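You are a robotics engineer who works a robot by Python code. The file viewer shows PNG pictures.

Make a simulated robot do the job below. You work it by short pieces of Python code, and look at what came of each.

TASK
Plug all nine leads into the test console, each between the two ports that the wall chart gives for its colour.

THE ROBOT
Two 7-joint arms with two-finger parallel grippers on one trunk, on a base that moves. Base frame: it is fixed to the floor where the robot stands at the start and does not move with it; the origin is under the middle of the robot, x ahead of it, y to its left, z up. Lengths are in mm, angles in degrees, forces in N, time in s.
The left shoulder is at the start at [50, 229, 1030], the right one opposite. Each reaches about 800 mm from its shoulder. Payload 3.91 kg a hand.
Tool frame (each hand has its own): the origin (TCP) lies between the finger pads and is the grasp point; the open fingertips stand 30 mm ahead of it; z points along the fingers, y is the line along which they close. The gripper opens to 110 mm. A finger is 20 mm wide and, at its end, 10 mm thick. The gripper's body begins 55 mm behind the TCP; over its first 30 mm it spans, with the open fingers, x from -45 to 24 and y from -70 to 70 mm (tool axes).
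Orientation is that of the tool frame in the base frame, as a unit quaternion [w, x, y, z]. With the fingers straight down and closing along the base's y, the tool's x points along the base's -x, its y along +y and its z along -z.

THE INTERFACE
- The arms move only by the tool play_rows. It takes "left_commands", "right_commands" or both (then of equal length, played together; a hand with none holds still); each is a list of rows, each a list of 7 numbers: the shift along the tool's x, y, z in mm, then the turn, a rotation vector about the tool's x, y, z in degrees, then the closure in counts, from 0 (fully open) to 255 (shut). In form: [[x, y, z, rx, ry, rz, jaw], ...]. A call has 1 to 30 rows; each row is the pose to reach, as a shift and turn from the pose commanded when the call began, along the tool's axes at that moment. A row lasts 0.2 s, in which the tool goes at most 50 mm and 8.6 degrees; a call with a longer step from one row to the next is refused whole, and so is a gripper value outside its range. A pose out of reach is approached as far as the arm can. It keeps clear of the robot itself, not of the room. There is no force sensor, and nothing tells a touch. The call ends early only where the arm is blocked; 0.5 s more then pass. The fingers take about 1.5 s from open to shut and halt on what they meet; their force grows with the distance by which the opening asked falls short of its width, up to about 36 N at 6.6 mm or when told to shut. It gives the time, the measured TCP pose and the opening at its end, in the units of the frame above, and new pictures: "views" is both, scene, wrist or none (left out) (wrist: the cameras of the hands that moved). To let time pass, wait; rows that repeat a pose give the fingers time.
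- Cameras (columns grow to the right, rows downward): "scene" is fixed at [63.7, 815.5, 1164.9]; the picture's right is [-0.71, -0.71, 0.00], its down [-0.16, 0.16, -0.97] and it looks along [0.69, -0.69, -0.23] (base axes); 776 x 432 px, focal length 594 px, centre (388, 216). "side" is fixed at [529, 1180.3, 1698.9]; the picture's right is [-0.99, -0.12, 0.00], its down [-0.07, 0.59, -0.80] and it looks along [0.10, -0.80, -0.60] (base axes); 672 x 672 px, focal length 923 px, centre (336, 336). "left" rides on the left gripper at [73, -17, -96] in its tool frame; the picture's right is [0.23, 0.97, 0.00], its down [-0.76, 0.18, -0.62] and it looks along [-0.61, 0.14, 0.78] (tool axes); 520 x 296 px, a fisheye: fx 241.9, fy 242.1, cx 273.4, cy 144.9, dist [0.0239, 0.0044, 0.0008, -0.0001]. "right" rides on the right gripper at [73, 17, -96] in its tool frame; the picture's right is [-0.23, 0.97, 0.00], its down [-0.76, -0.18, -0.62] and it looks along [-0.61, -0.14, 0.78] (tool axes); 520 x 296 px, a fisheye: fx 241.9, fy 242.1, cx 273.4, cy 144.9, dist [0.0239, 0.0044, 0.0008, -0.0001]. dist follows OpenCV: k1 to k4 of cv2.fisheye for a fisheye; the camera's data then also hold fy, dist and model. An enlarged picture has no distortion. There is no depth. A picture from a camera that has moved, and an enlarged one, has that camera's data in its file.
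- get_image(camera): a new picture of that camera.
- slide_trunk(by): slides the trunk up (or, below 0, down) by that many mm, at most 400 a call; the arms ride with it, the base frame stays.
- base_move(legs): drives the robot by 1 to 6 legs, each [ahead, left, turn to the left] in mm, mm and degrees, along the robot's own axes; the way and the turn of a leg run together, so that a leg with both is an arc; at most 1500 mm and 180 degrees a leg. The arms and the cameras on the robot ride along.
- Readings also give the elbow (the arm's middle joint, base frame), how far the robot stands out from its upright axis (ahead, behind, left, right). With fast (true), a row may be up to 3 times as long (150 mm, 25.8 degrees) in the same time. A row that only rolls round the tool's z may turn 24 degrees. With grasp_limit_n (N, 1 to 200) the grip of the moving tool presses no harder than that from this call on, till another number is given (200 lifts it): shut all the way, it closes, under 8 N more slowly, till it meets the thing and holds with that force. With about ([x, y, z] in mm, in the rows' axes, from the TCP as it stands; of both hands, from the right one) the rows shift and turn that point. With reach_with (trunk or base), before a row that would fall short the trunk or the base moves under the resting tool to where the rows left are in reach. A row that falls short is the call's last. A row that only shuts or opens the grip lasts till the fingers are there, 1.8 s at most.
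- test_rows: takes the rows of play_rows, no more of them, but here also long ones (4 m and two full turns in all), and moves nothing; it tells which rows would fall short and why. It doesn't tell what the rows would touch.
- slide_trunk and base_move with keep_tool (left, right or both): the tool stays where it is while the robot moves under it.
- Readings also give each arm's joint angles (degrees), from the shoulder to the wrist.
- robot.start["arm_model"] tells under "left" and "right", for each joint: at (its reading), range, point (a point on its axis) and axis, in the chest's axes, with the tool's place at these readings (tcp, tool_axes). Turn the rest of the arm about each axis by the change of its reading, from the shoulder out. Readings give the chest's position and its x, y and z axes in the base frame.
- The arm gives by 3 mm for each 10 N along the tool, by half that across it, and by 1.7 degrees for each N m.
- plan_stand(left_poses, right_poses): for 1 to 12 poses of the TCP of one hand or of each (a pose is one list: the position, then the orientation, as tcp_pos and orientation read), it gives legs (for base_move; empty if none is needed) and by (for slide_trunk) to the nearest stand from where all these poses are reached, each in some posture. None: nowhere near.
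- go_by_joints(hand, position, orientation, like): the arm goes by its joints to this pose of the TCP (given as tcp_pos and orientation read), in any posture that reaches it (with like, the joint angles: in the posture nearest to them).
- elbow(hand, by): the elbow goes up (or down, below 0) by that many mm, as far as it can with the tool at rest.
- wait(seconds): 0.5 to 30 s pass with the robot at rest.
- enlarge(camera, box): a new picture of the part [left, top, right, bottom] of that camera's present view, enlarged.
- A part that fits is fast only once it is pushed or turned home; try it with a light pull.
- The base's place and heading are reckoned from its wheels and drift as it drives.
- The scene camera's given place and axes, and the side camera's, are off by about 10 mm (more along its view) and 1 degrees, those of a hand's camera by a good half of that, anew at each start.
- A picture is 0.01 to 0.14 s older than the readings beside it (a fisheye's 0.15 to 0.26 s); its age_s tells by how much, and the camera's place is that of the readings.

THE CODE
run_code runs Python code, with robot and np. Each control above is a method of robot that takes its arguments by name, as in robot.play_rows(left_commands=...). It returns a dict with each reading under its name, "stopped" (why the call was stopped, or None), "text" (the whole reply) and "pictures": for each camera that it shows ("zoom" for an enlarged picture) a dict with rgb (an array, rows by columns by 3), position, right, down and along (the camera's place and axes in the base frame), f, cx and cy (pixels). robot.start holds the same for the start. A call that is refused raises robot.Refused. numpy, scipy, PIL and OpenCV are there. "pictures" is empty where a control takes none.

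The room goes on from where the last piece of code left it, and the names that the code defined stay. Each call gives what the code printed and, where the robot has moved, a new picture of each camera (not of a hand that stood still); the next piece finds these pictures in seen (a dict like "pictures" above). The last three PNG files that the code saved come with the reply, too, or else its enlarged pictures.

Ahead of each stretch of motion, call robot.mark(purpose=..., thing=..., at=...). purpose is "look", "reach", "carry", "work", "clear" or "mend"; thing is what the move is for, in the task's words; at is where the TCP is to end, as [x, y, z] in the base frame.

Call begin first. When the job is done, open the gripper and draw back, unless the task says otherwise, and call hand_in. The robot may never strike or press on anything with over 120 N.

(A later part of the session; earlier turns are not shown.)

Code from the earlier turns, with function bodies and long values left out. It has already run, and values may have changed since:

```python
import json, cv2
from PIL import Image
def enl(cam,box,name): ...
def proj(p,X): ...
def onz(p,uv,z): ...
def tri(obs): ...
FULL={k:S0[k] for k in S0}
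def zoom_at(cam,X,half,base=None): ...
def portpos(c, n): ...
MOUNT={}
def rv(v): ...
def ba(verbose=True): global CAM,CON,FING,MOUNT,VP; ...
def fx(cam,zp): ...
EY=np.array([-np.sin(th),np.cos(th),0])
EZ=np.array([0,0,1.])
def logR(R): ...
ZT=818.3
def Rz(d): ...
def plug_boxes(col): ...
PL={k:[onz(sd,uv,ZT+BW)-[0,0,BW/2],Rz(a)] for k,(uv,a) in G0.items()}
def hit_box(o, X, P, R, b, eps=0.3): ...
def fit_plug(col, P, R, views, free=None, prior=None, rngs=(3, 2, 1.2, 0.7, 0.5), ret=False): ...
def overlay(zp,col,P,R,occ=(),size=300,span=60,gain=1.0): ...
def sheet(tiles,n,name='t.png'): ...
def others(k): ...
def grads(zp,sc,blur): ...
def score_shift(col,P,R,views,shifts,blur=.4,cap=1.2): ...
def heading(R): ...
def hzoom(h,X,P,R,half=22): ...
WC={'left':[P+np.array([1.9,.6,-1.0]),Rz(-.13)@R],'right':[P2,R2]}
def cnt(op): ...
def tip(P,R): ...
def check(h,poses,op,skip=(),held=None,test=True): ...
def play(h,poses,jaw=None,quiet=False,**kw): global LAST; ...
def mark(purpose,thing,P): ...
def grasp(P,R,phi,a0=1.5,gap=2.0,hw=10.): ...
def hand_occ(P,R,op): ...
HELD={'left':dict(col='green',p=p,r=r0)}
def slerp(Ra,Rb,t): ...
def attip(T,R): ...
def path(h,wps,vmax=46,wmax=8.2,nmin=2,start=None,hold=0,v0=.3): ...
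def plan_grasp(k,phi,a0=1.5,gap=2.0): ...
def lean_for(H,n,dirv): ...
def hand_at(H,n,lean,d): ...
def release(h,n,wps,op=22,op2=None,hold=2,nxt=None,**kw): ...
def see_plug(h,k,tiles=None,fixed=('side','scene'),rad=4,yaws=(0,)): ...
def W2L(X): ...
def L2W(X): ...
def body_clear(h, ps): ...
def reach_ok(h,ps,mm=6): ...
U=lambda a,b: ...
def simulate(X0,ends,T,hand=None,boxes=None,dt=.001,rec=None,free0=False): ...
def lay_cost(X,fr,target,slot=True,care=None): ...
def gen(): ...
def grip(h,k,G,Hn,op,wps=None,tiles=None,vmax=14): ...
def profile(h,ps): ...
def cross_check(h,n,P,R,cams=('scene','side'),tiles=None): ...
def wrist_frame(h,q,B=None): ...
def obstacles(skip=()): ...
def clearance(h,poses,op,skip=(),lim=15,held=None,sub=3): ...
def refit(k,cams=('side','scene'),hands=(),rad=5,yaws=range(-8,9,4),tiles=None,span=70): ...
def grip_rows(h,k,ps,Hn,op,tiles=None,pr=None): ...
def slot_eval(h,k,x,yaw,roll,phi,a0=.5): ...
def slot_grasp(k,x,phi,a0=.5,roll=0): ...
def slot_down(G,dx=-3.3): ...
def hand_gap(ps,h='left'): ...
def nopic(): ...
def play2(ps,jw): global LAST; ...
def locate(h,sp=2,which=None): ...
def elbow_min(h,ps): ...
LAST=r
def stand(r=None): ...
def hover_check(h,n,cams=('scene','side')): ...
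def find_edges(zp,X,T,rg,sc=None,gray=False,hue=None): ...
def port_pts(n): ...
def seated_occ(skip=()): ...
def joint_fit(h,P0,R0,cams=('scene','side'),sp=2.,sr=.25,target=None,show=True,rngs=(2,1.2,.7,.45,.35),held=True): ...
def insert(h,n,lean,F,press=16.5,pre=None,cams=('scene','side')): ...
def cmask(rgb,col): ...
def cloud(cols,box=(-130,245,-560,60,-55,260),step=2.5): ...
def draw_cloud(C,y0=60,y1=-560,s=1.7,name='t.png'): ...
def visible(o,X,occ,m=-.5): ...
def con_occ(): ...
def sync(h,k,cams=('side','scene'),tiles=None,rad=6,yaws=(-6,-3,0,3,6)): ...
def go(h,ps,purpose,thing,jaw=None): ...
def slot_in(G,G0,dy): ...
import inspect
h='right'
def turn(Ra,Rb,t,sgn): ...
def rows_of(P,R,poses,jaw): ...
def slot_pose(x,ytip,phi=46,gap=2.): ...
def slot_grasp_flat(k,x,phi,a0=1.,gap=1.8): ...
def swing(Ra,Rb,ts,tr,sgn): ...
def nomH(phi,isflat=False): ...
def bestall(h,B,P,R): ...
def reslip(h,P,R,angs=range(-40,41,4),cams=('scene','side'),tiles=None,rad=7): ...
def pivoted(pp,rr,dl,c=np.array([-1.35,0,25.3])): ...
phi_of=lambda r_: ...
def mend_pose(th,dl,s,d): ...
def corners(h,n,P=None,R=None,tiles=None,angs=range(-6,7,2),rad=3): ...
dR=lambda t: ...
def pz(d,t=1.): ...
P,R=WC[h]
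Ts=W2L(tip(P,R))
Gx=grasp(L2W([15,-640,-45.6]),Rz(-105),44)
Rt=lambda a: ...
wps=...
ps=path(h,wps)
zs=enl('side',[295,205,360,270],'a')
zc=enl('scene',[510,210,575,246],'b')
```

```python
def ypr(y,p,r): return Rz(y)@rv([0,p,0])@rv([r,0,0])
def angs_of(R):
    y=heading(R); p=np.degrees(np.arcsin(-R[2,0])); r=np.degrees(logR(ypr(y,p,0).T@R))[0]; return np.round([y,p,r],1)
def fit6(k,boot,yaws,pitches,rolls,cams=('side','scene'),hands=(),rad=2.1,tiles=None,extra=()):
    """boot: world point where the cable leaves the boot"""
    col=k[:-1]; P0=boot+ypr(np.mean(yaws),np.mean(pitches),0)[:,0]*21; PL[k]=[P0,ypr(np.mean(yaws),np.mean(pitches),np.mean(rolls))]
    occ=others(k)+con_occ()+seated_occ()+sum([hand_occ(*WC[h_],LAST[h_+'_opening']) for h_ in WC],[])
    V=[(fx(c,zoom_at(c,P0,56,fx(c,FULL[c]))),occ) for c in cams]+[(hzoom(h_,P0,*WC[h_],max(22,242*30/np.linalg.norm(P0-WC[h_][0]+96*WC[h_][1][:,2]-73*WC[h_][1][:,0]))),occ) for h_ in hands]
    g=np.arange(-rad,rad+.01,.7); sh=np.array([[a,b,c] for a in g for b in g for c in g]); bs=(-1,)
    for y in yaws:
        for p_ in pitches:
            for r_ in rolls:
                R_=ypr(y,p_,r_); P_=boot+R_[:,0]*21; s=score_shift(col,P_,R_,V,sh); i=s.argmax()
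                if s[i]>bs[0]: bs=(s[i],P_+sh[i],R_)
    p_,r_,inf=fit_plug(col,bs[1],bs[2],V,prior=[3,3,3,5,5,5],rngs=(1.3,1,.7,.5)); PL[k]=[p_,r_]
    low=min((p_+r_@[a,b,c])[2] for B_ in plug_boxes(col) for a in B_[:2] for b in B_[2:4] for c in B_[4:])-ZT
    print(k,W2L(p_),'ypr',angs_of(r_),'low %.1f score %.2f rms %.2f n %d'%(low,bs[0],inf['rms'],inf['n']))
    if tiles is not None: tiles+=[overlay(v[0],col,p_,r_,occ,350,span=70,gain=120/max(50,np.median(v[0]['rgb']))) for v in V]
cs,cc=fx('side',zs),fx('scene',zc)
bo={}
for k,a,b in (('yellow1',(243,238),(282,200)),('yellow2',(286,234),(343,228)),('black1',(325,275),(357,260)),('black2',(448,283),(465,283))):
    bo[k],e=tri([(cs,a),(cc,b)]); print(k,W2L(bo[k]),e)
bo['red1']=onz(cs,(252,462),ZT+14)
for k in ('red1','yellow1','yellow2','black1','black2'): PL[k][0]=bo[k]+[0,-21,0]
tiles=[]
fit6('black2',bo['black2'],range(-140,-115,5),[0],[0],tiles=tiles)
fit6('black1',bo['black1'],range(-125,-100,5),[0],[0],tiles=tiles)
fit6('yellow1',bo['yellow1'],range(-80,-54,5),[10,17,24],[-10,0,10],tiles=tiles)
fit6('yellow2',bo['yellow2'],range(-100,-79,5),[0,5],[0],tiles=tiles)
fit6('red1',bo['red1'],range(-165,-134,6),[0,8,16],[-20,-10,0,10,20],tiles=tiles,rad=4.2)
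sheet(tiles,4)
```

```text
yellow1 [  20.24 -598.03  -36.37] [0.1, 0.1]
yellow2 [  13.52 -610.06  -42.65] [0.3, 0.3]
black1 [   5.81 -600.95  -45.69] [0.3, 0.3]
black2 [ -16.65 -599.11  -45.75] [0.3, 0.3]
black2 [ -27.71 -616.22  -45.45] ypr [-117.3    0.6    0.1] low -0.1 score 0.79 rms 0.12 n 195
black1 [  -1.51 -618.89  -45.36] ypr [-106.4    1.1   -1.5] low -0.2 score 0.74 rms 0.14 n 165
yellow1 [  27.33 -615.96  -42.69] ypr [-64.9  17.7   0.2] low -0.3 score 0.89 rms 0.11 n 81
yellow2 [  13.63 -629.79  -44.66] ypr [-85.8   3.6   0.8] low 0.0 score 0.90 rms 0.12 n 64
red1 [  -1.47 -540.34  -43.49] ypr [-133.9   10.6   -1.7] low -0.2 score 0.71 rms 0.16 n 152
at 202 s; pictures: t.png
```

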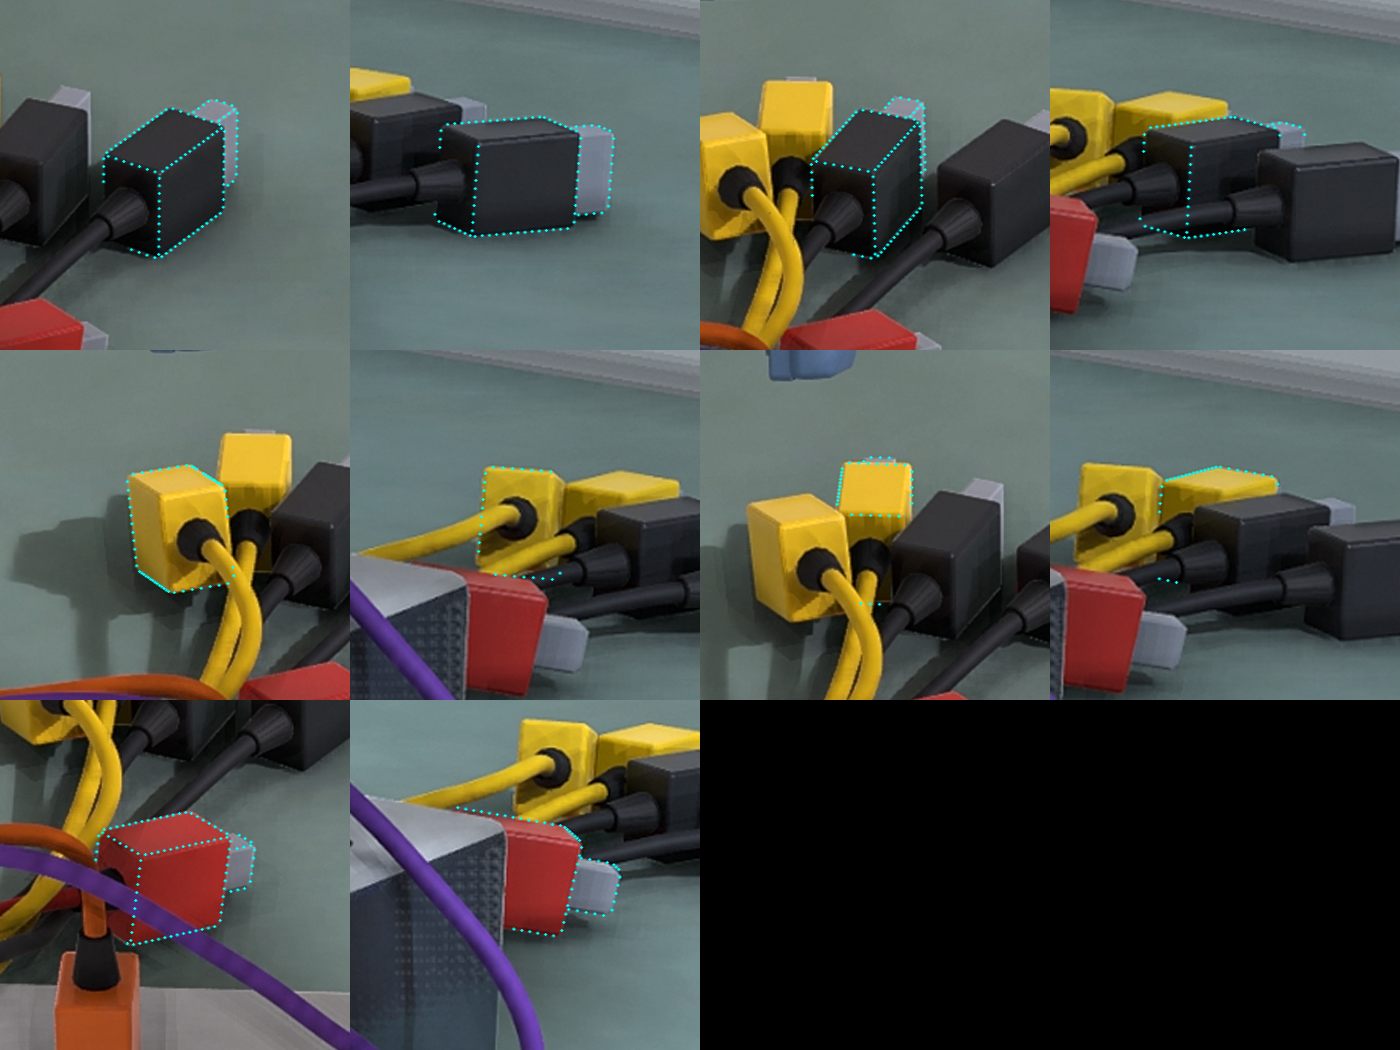

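```python
k='black2'
for phi in (46,48,50):
    Hx=nomH(phi); Sx=hand_at(Hx,'6',lean_for(Hx,'6',-EY),12); print(phi,clearance(h,[Sx],22,lim=12))
G,Hn=plan_grasp(k,48,a0=2.,gap=1.8)
for off in (0,1,2,2.5):
    aw=G[1][:,1]*np.sign(G[1][:,1]@(PL[k][0]-PL['black1'][0])); print(off,clearance(h,[(G[0]+aw*off+EZ*z,G[1]) for z in (12,6,0)],20,lim=9))
pre=(G[0]+EZ*22-G[1][:,2]*8,G[1]); P,R=WC[h]; Rt=lambda a:slerp(R,G[1],a); print(W2L(tip(*pre)))
wps=[attip(L2W([0,-400,180]),Rt(.35)),attip(L2W([-15,-530,125]),Rt(.75)),attip(L2W([-24,-600,35]),Rt(1)),pre]
ps=path(h,wps,hold=3); check(h,ps,20,test=True); profile(h,ps[::2]); print(elbow_min(h,ps))
```

```text
46 {('finger', 'console'): (1.6, 0), ('finger', 'plug7'): (4.2, 0), ('rail', 'sign'): (3.7, 0), ('cam', 'plug9'): (2.9, 0)}
48 {('finger', 'console'): (1.8, 0), ('finger', 'plug7'): (4.5, 0), ('rail', 'sign'): (6.3, 0), ('cam', 'plug9'): (4.6, 0)}
50 {('finger', 'console'): (2.1, 0), ('finger', 'plug7'): (5.0, 0), ('rail', 'sign'): (8.8, 0), ('cam', 'plug9'): (9.1, 0)}
0 {('finger', 'black1'): (-4.4, 2), ('finger', 'black1n'): (2.9, 2), ('finger', 'black2'): (3.0, 2), ('finger', 'table'): (2.0, 2), ('finger', 'black2n'): (7.5, 2), ('finger', 'yellow2'): (8.3, 2)}
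1 {('finger', 'black1'): (-3.4, 2), ('finger', 'black1n'): (3.9, 2), ('finger', 'black2'): (2.0, 2), ('finger', 'black2n'): (6.6, 2), ('finger', 'table'): (2.0, 2), ('finger', 'yellow2'): (9.0, 2)}
2 {('finger', 'black1'): (-2.5, 2), ('finger', 'black1n'): (4.9, 2), ('finger', 'black2'): (1.0, 2), ('finger', 'black2n'): (5.8, 2), ('finger', 'table'): (2.0, 2)}
2.5 {('finger', 'black1'): (-2.0, 2), ('finger', 'black1n'): (5.4, 2), ('finger', 'black2'): (0.5, 2), ('finger', 'black2n'): (5.4, 2), ('finger', 'table'): (2.0, 2)}
[ -25.7  -612.88  -18.82]
17 rows; ik: min margin 11, max step 8, end [  94   48 -134   89   80  -95  -15], none at []
  clear: {('finger', 'black1'): (9.1, 16), ('finger', 'black2'): (9.6, 13), ('finger', 'yellow2'): (13.9, 13)}
  test: every row is in reach
32/216 33/217 23/224 16/238 12/257 12/275 16/279 17/279 17/279
-364.7631436824974
at 202 s; pictures: scene, side
```

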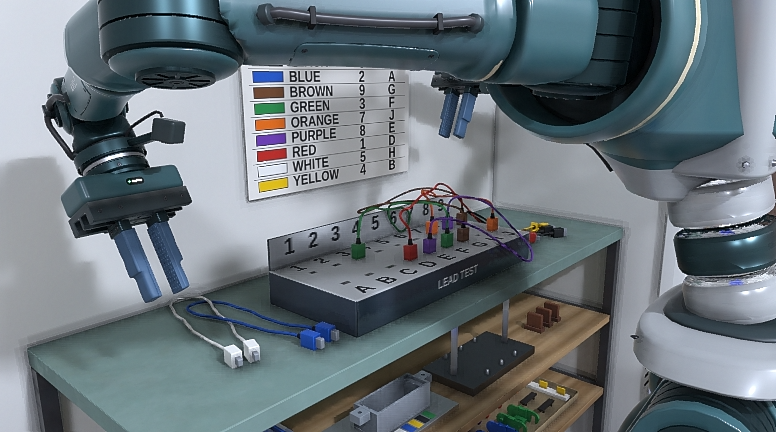

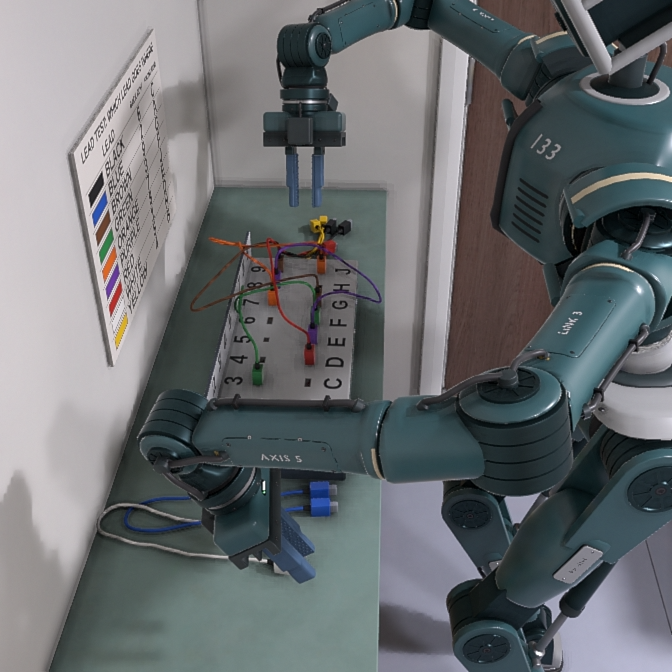

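```python
go(h,ps,'reach','black lead',jaw=cnt(20))
tiles=[]; sync(h,'black2',tiles=tiles,rad=4,yaws=(-3,0,3)); p1,r1=see_plug(h,'black1',tiles,rad=2)
sheet([cv2.resize(t,(400,400)) for t in tiles],3)
im=robot.get_image(camera='right')['pictures']['right']['rgb']; Image.fromarray(cv2.resize(np.clip(255*(im/255.)**.7,0,255).astype(np.uint8),None,fx=2,fy=2,interpolation=cv2.INTER_CUBIC)).save('a.png')
```

```text
t 205.2 read-cmd [-0.34 -1.37  0.34] [0.07 0.04 0.07] open 19.9 q [  92   50 -130   89   78  -97  -16] elb [ 588 -332 1191] chest z 1191.5
black2 [ 700.32 -334.67  828.4 ] [ -27.65 -616.26  -45.49] moved [ 0.06 -0.04 -0.05] hd -117.5 zrow [-0.01 -0.01  1.  ] score 0.86 rms 0.13 n 163
black2 seen-known [ 0.53 -0.45 -0.07] yaw -0.6 score 0.82 rms 0.09 n 43
black1 seen-known [ 0.02 -0.55 -0.1 ] yaw -1.8 score 0.84 rms 0.07 n 10
at 205 s; pictures: scene, right, side, t.png, a.png
```

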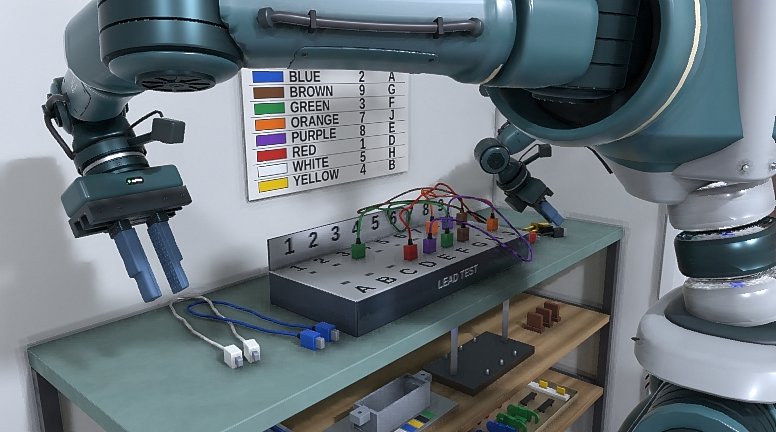

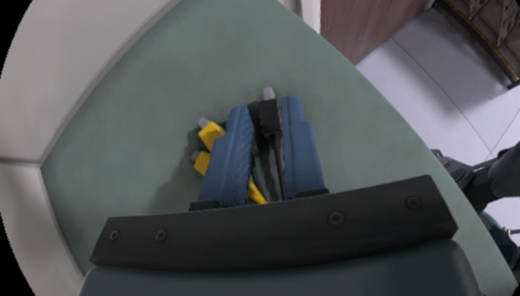

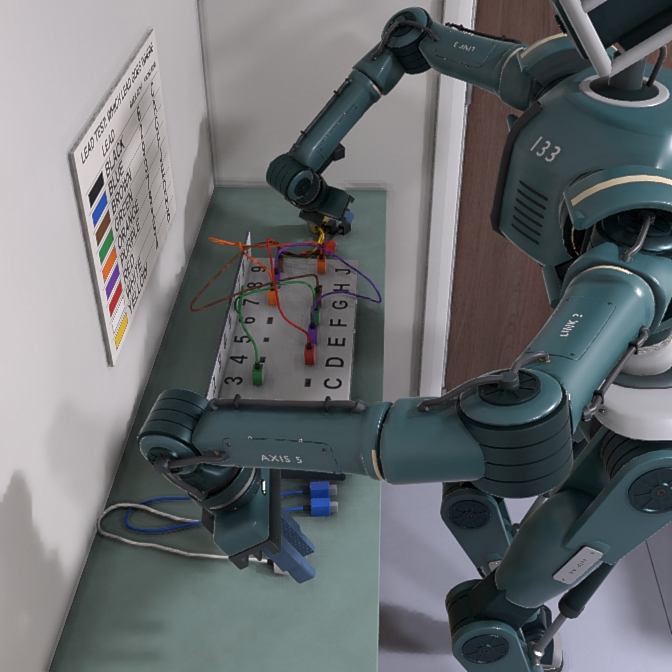

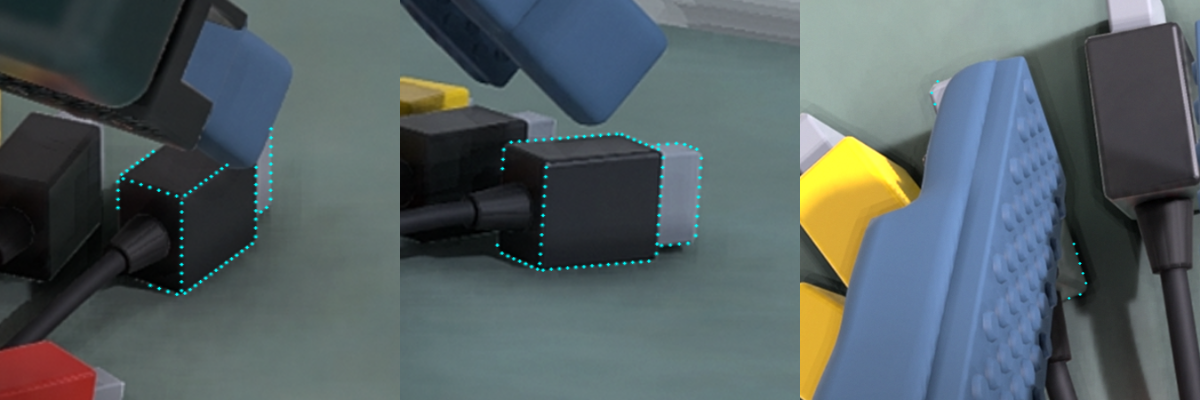

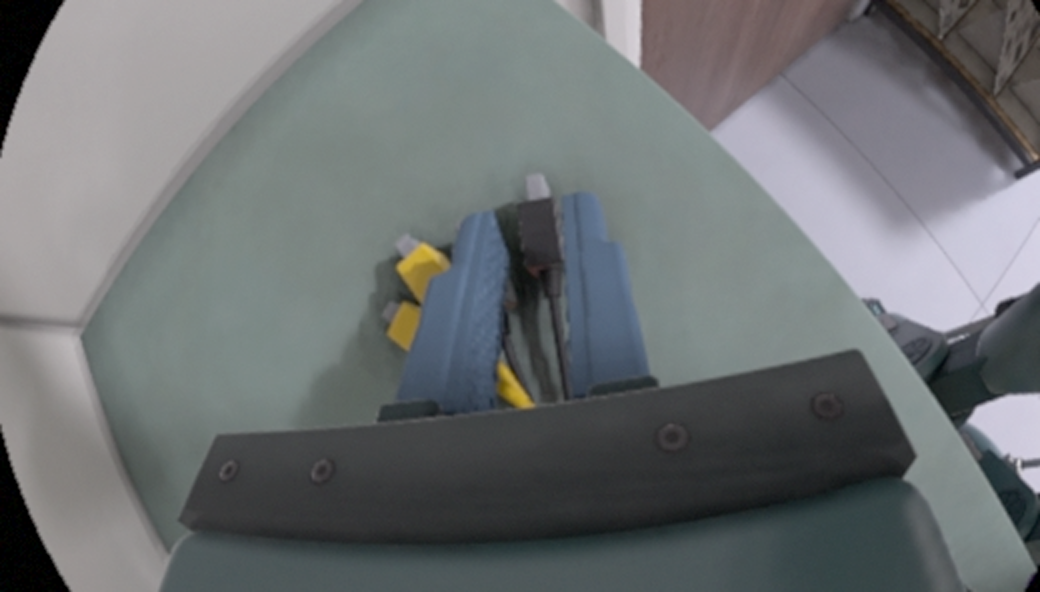

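```python
def finger_fit(h,cams=('scene','side'),tiles=None,rad=4.):
    """height/depth check of the hand from the finger ends seen by the fixed cameras"""
    P,R=WC[h]; op=LAST[h+'_opening']; o_=op/2; pts=[];tn=[]
    for s in (1,-1):
        for y in (o_+.3,o_+9.7):
            for x in (-10,10):
                for z in np.arange(6,27.1,2): pts.append([x,s*y,z]); tn.append([0,0,1])
            for x in np.arange(-7,7.1,2): pts.append([x,s*y,30]); tn.append([1,0,0])
        for x in (-9.6,9.6):
            for y in np.arange(o_+2,o_+8.1,2): pts.append([x,s*y,29.6]); tn.append([0,1,0])
    pts=np.array(pts,float); tn=np.array(tn,float); X=P+pts@R.T; T=tn@R.T
    occ=hand_occ(P,R,op)+con_occ()+seated_occ()+[(PL[j][0],PL[j][1],b) for j in PL for b in plug_boxes(j[:-1])]
    g=np.arange(-rad,rad+.01,.4); dv=R@MOUNT[h][1][:,2]; sh=np.array([dv*a+R[:,1]*b+np.cross(dv,R[:,1])*c for a in g for b in(-.8,-.4,0,.4,.8) for c in (-1.2,-.8,-.4,0,.4,.8,1.2)]); tot=np.zeros(len(sh)); V=[]
    for c in cams:
        zp=fx(c,zoom_at(c,P+R[:,2]*22,50,fx(c,FULL[c]))); o=zp['position']; sc=zp['f']/((P-o)@zp['along']); gx,gy=grads(zp,sc,.4); vis=np.ones(len(X),bool)
        for ob in occ: vis&=~hit_box(o,X,*ob,-0.8)
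        if not vis.any(): continue
        uv=proj(zp,X[vis]); t=proj(zp,X[vis]+T[vis]*.1)-uv; t/=np.linalg.norm(t,axis=1)[:,None]
        q=proj(zp,(X[vis][None]+sh[:,None]).reshape(-1,3)).reshape(len(sh),-1,2); i=np.clip(q[...,1].astype(int),0,gx.shape[0]-1); j=np.clip(q[...,0].astype(int),0,gx.shape[1]-1)
        a,b=gx[i,j],gy[i,j]; nn=np.linalg.norm(-a*t[None,:,1,None]+b*t[None,:,0,None],axis=2); tt=np.linalg.norm(a*t[None,:,0,None]+b*t[None,:,1,None],axis=2)
        tot+=np.tanh(np.clip(nn-tt,0,None)/1.5).sum(1); V.append((zp,vis,sc))
    d=sh[tot.argmax()]; print('fingers seen - cmd',d,'score %.1f of %d'%(tot.max(),sum(v[1].sum() for v in V)))
    if tiles is not None:
        for zp,vis,sc in V:
            c0=proj(zp,P+R[:,2]*22)[0]; k=400/(60*sc); im=cv2.warpAffine(np.clip(zp['rgb']*1.4,0,255).astype(np.uint8),np.array([[k,0,200-k*(c0[0]-.5)-.5],[0,k,200-k*(c0[1]-.5)-.5]]),(400,400),flags=cv2.INTER_CUBIC)
            for u in (proj(zp,X[vis]+d)-c0)*k+199.5: cv2.circle(im,(int(u[0]*16),int(u[1]*16)),14,(255,255,0),-1,cv2.LINE_AA,4)
            tiles.append(im)
    return d
tiles=[]; d=finger_fit(h,tiles=tiles); sheet(tiles,2)
```

```text
fingers seen - cmd [-0.03 -0.58  4.1 ] score 0.0 of 0
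Traceback (most recent call last):
  File "code148", line 29, in <module>
    tiles=[]; d=finger_fit(h,tiles=tiles); sheet(tiles,2)
                                           ~~~~~^^^^^^^^^
  File "code19", line 83, in sheet
    Image.fromarray(np.vstack([np.hstack(tiles[i:i+n]) for i in range(0,len(tiles),n)])).save(name)
                    ~~~~~~~~~^^^^^^^^^^^^^^^^^^^^^^^^^^^^^^^^^^^^^^^^^^^^^^^^^^^^^^^^^^
ValueError: need at least one array to concatenate
at 205 s; pictures: 879_zoom.png, 880_zoom.png
```

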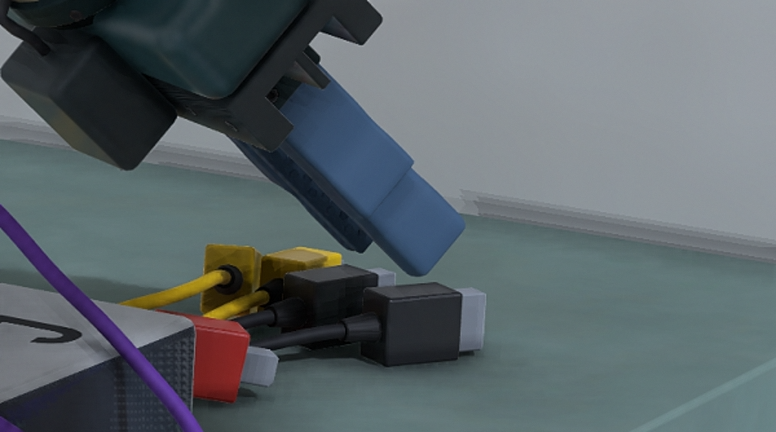

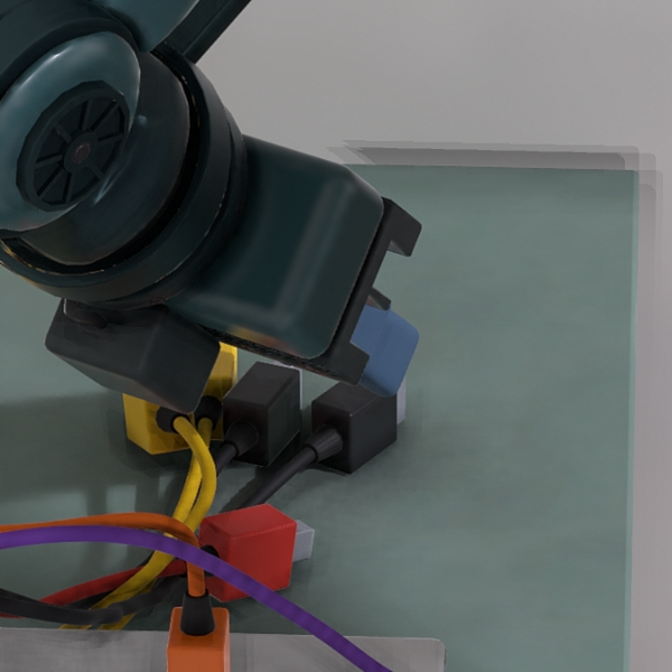

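```python
src=inspect.getsource(finger_fit).replace("occ=hand_occ(P,R,op)+","occ=[(P,R,b) for b in ((-8.8,8.8,o_+1.5,o_+8.5,-55,28.8),(-8.8,8.8,-o_-8.5,-o_-1.5,-55,28.8),(-11,11,o_+1,o_+14,-55,2),(-11,11,-o_-14,-o_-1,-55,2),(-24,24,-56,56,-106,-50),(-46,-23,-25,25,-105,-66),(-40,40,-40,40,-230,-106))]+").replace("hit_box(o,X,*ob,-0.8)","hit_box(o,X,*ob,0)")
exec(src); tiles=[]; d=finger_fit(h,tiles=tiles); sheet(tiles,2)
```

```text
fingers seen - cmd [-0.67  0.2  -0.78] score 72.2 of 101
at 205 s; pictures: t.png
```

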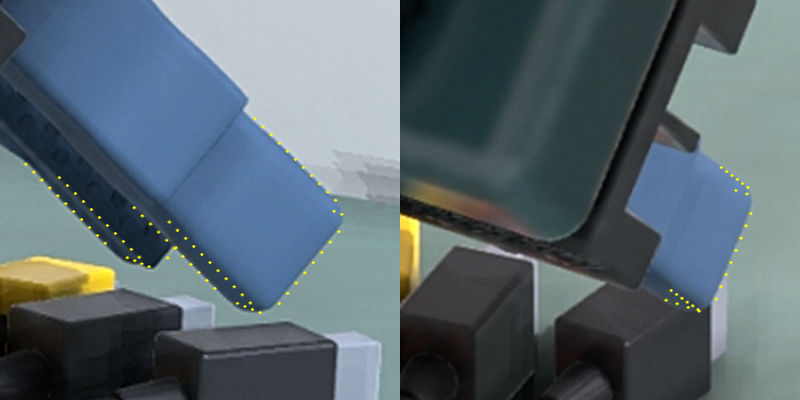

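```python
WC[h][0]=WC[h][0]+d*.5; k='black2'; G,Hn=plan_grasp(k,48,a0=2.,gap=1.8); aw=G[1][:,1]*np.sign(G[1][:,1]@(PL[k][0]-PL['black1'][0])); a_=PL[k][1][:,0]
ps=[(G[0]+aw*o+EZ*z+a_*f_,G[1]) for o,z,f_ in((1,24,-3),(2.2,18,1),(2.4,11,3),(2.6,6,3),(4.5,2,2),(6,.3,.5),(6,0,0))]
print(clearance(h,ps,20,lim=5,sub=1))
tiles=[]; grip_rows(h,k,ps,Hn,20,tiles)
H=HELD[h]; pp,rr=reslip(h,*WC[h],angs=range(-8,9,4),rad=3,cams=('scene',),tiles=tiles); print(H['p'],phi_of(H['r'])); sheet([cv2.resize(t,(450,450)) for t in tiles],2)
```

```text
{('finger', 'black1'): (-0.7, 3), ('finger', 'black2'): (-3.0, 6), ('finger', 'table'): (1.9, 6), ('finger', 'black2n'): (2.6, 4)}
t 207.3 read-cmd [ 1.88 -2.38  1.17] [0.1  0.08 0.22] open 12.9 q [  88   50 -128   88   75  -96  -16] elb [ 587 -331 1172] chest z 1189.1
in hand: off [-0.59  0.02 -0.13] [ 0.03  0.13 -0.01] sd [0.24 0.1  0.52 0.28 0.62 0.25] rms 0.13 n 32
turn 0 score 0.83 rms 0.13 n 46 p [-0.77 -0.05 26.88] axis in hand [0.67 0.   0.74] phi 48.1
[-1.26 -0.02 27.65] 48.12869394965702
at 207 s; pictures: scene, right, side, t.png
```

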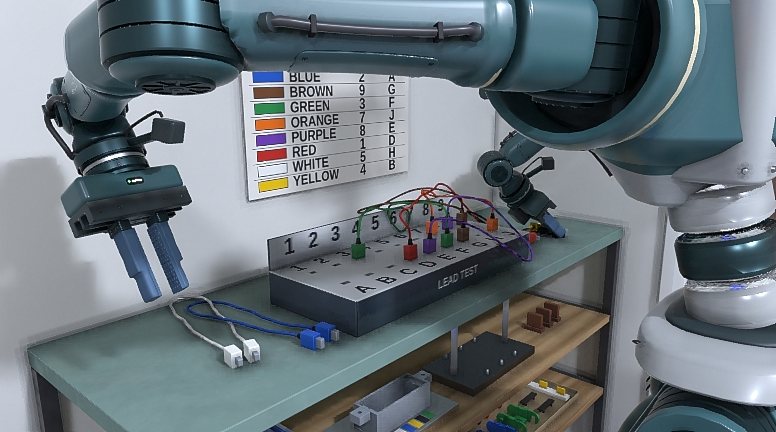

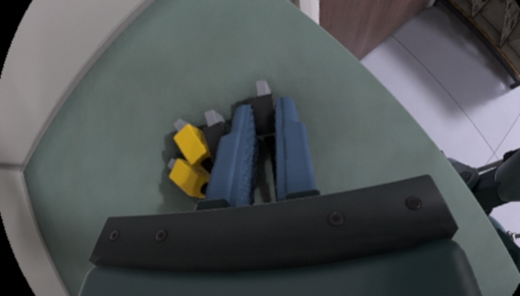

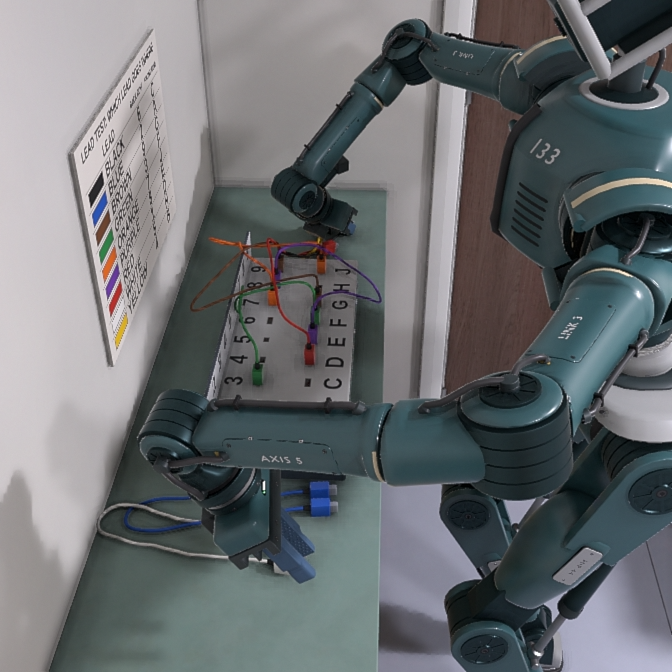

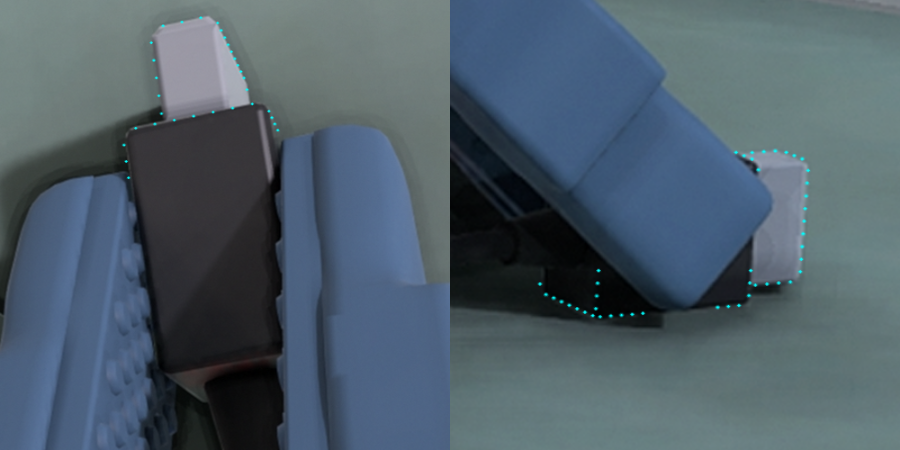

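```python
H=HELD[h]; l=lean_for(H,'6',-EY); S=hand_at(H,'6',l,-7); P,R=WC[h]; T0=W2L(tip(P,R)); Tg=W2L(tip(*S)); Rt=lambda a:slerp(R,S[1],a)
wpsA=[attip(L2W(T0+[-3,3,20]),R),attip(L2W([-34,-590,25]),Rt(.15)),attip(L2W([-25,-540,95]),Rt(.4)),attip(L2W([-10,-465,150]),Rt(.62))]
wpsB=[attip(L2W([15,-370,180]),Rt(.8)),attip(L2W([48,-265,168]),Rt(.95)),attip(L2W([68,-205,110]),S[1]),attip(L2W([70,-220,58]),S[1]),attip(L2W(Tg+[0,7,9]),S[1]),S]
ps=path(h,wpsA+wpsB); check(h,ps,13,held=(H['p'],H['r']),test=True); profile(h,ps[::2])
ps=path(h,wpsA,vmax=28,v0=.2); mark('carry','black lead',S[0]); play(h,ps)
enl('side',[230,150,400,320],'a'); enl('scene',[400,120,620,270],'b')
```

```text
20 rows; ik: min margin 16, max step 7, end [ 80  47 -99  95 119 -47 -60], none at []
  clear: {('finger', 'table'): (14.6, 0), ('finger', 'black1'): (9.1, 0), ('plug', 'table'): (12.4, 0), ('plug', 'console'): (7.0, 19), ('finger', 'plug7'): (13.7, 19)}
  test: every row is in reach
17/271 17/263 20/255 21/246 27/234 35/229 37/243 42/262 46/271 48/273
t 210.3 read-cmd [ 1.24 -1.68  2.48] [0.02 0.39 0.23] open 12.9 q [ 110   71 -104  109  108  -91  -40] elb [ 495 -399 1226] chest z 1192.0
at 210 s; pictures: scene, right, side, a.png, b.png
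```

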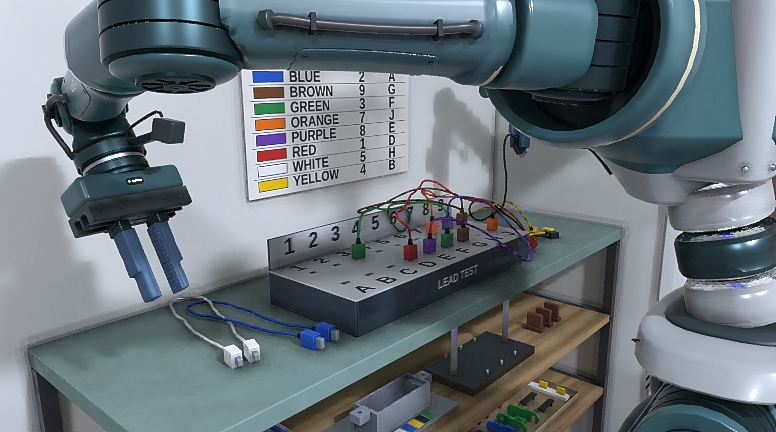

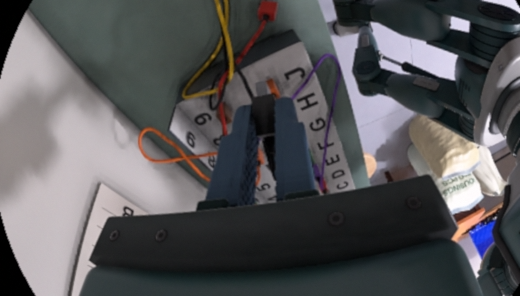

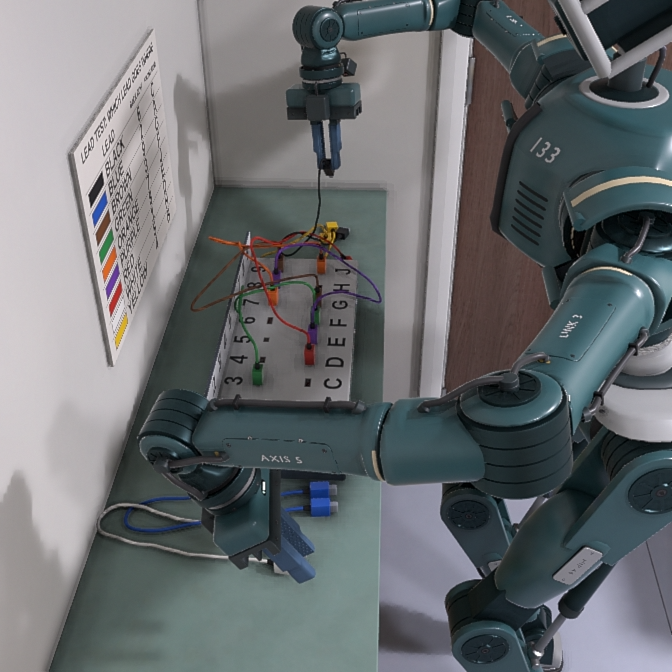

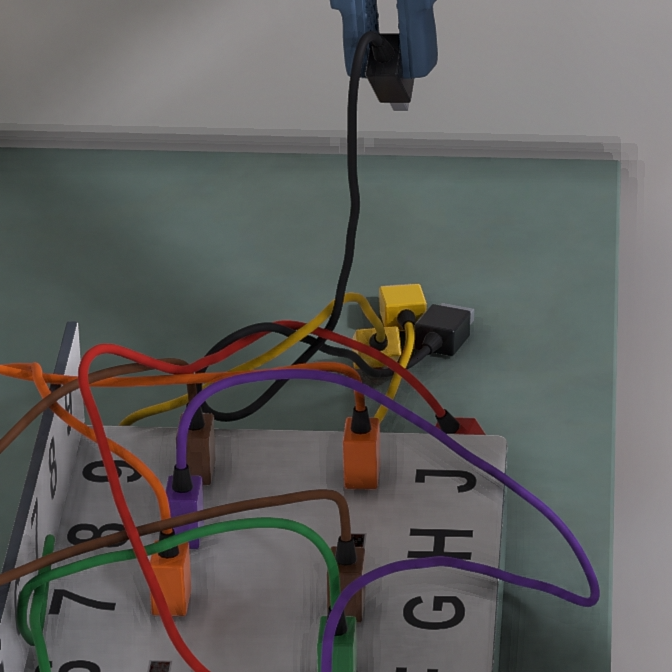

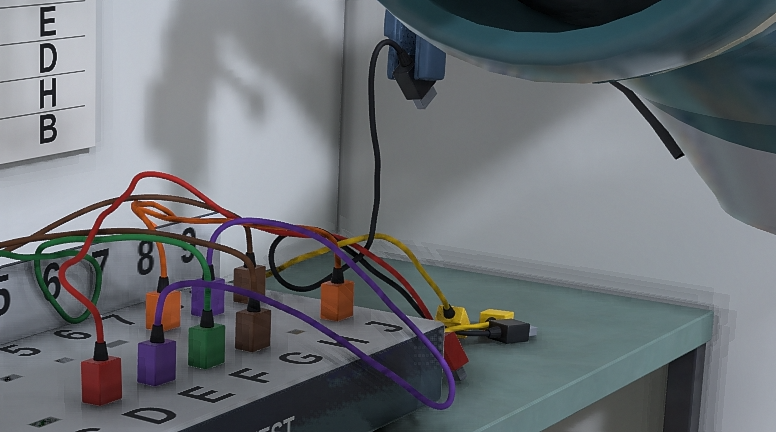

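```python
z1=enl('right',[160,0,330,130],'a'); Image.fromarray(np.clip(255*(z1['rgb']/255.)**.65,0,255).astype(np.uint8)).save('a.png')
z2=enl('scene',[465,185,575,255],'b'); Image.fromarray(np.clip(255*(z2['rgb']/255.)**.75,0,255).astype(np.uint8)).save('b.png')
z3=enl('side',[265,200,365,300],'c'); Image.fromarray(np.clip(255*(z3['rgb']/255.)**.75,0,255).astype(np.uint8)).save('c.png')
```

```text
at 210 s; pictures: a.png, b.png, c.png
```

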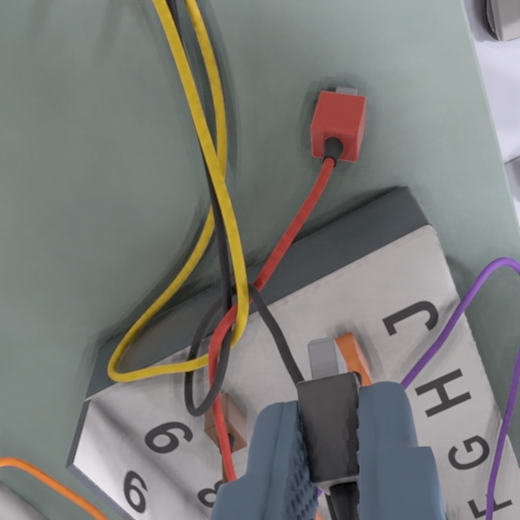

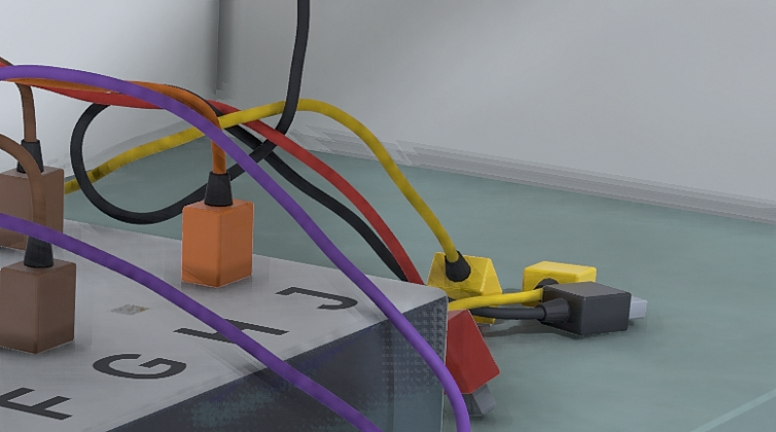

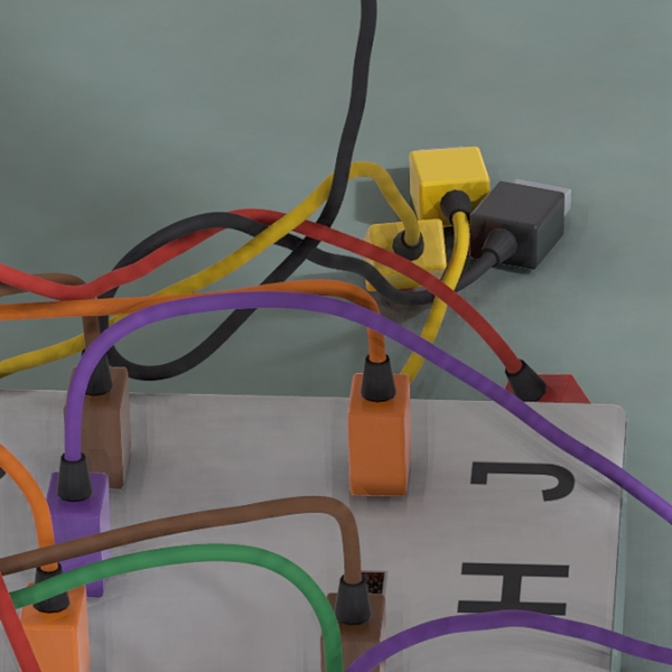

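```python
wpsB=[attip(L2W([12,-385,158]),Rt(.8)),attip(L2W([45,-285,152]),Rt(.95)),attip(L2W([66,-216,112]),S[1]),attip(L2W([70,-221,58]),S[1]),attip(L2W(Tg+[0,7,9]),S[1]),S]
ps=path(h,wpsB,vmax=28,hold=3); check(h,ps,13,held=(H['p'],H['r']),test=False)
go(h,ps,'carry','black lead')
F=joint_fit(h,*WC[h],target='6',rngs=(3,2,1.2,.7,.45,.35))
enl('side',[190,170,400,380],'a'); enl('scene',[360,140,600,290],'b')
```

```text
19 rows; ik: min margin 27, max step 5, end [ 71  48 -88  95 111 -52 -57], none at []
  clear: {('plug', 'console'): (7.0, 15), ('finger', 'plug7'): (13.7, 15)}
t 214.1 read-cmd [ 1.05 -1.61  2.65] [-0.01 -0.06  0.03] open 12.9 q [  83   47 -102   95  121  -45  -62] elb [ 600 -322 1158] chest z 1192.2
blobs  0.00 edges 5:0/0.00 6:0/0.00 7:3/0.10 C:4/0.07 D:1/0.17 E:2/0.12 F:4/0.11 G:3/0.15 hand:14/0.14 scene:60/0.15 side:49/0.13
hand-cmd [ 1.21 -0.51  2.18] [0.   0.1  0.02] slip [ 0.99  0.03 -0.81 -0.04 -0.45 -0.02]
NOSE [1.12 0.06 8.2 ] sd [0.07 0.15 0.06]
at 214 s; pictures: scene, right, side, t.png, a.png, b.png
```

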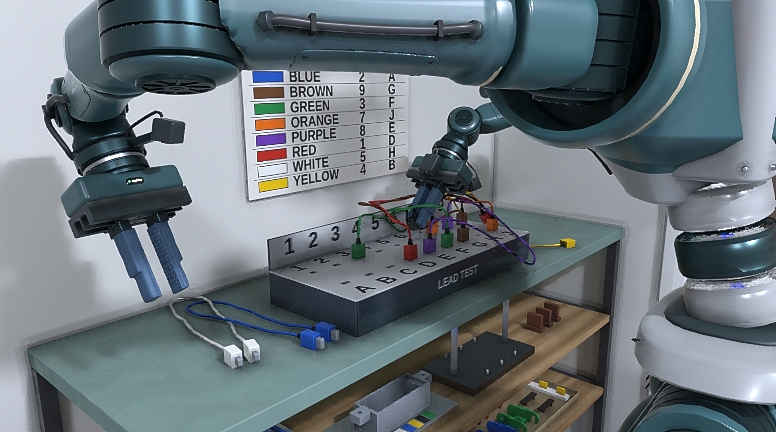

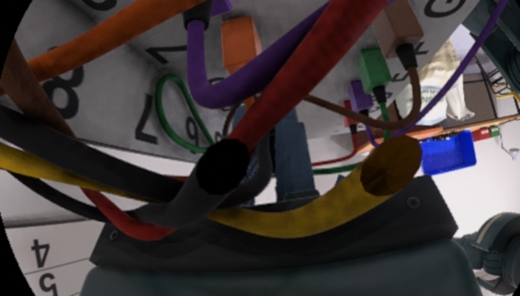

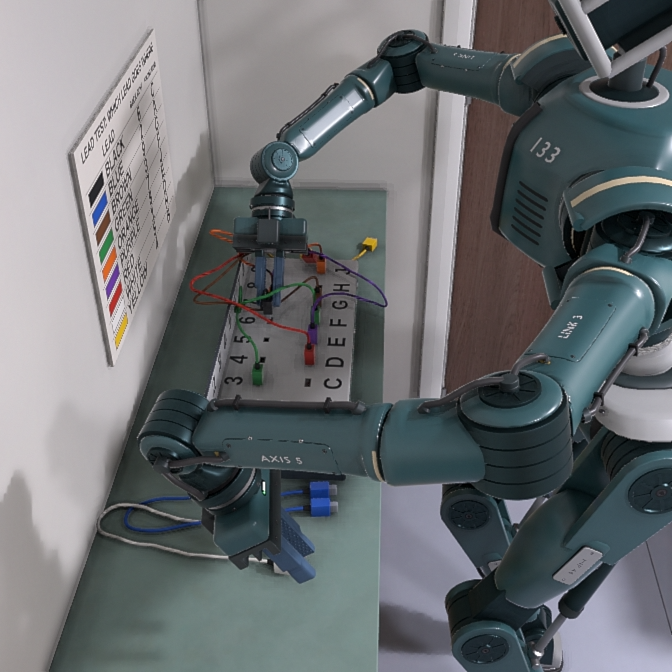

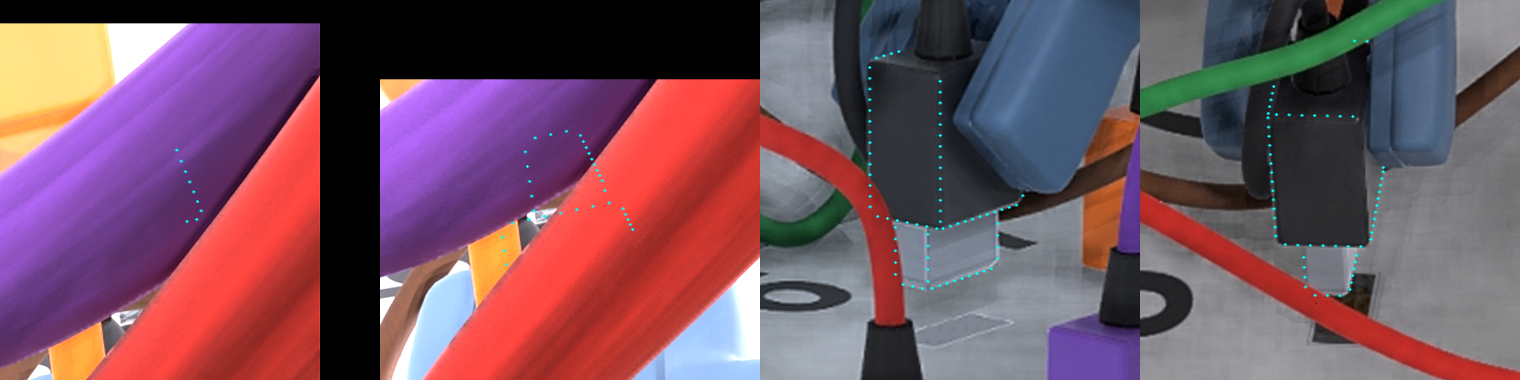

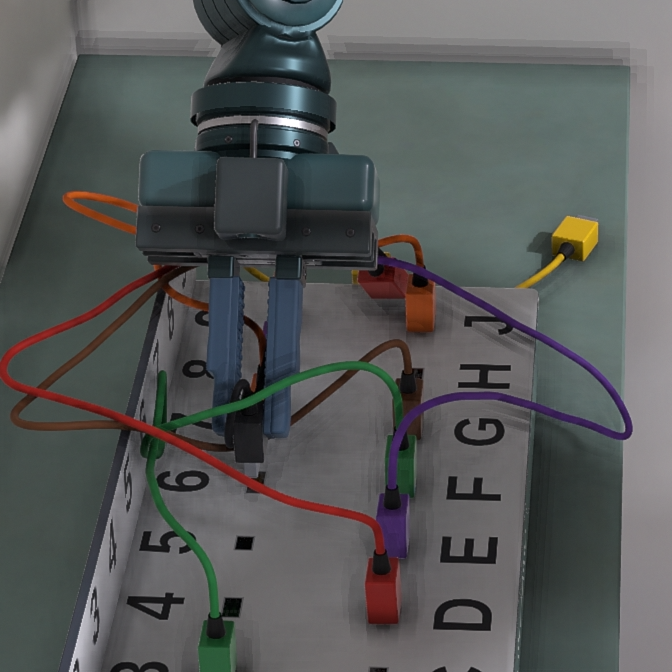

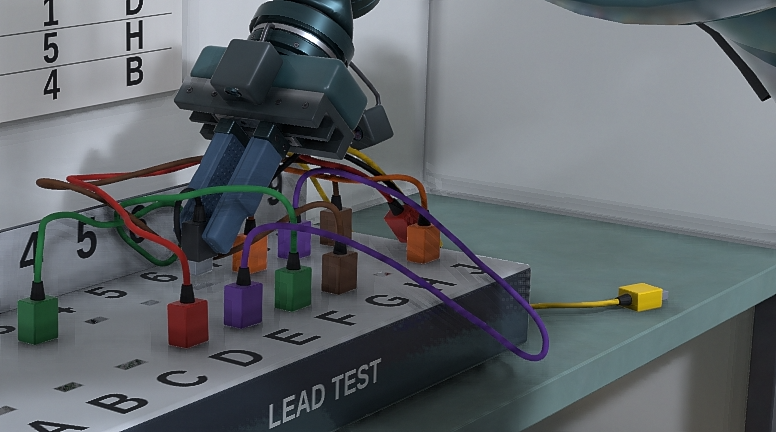

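```python
X6=portpos(CON,'6'); zs=fx('side',zoom_at('side',X6+EZ*25-EY*15,50,fx('side',FULL['side']))); zc=fx('scene',zoom_at('scene',X6+EZ*25-EY*15,45,fx('scene',FULL['scene'])))
for nm,zz in (('a',zs),('b',zc)): Image.fromarray(np.clip(255*(zz['rgb']/255.)**.65,0,255).astype(np.uint8)).save(nm+'.png')
z1=enl('right',[130,20,330,200],'c'); Image.fromarray(np.clip(255*(z1['rgb']/255.)**.6,0,255).astype(np.uint8)).save('c.png')
```

```text
at 214 s; pictures: a.png, b.png, c.png
```

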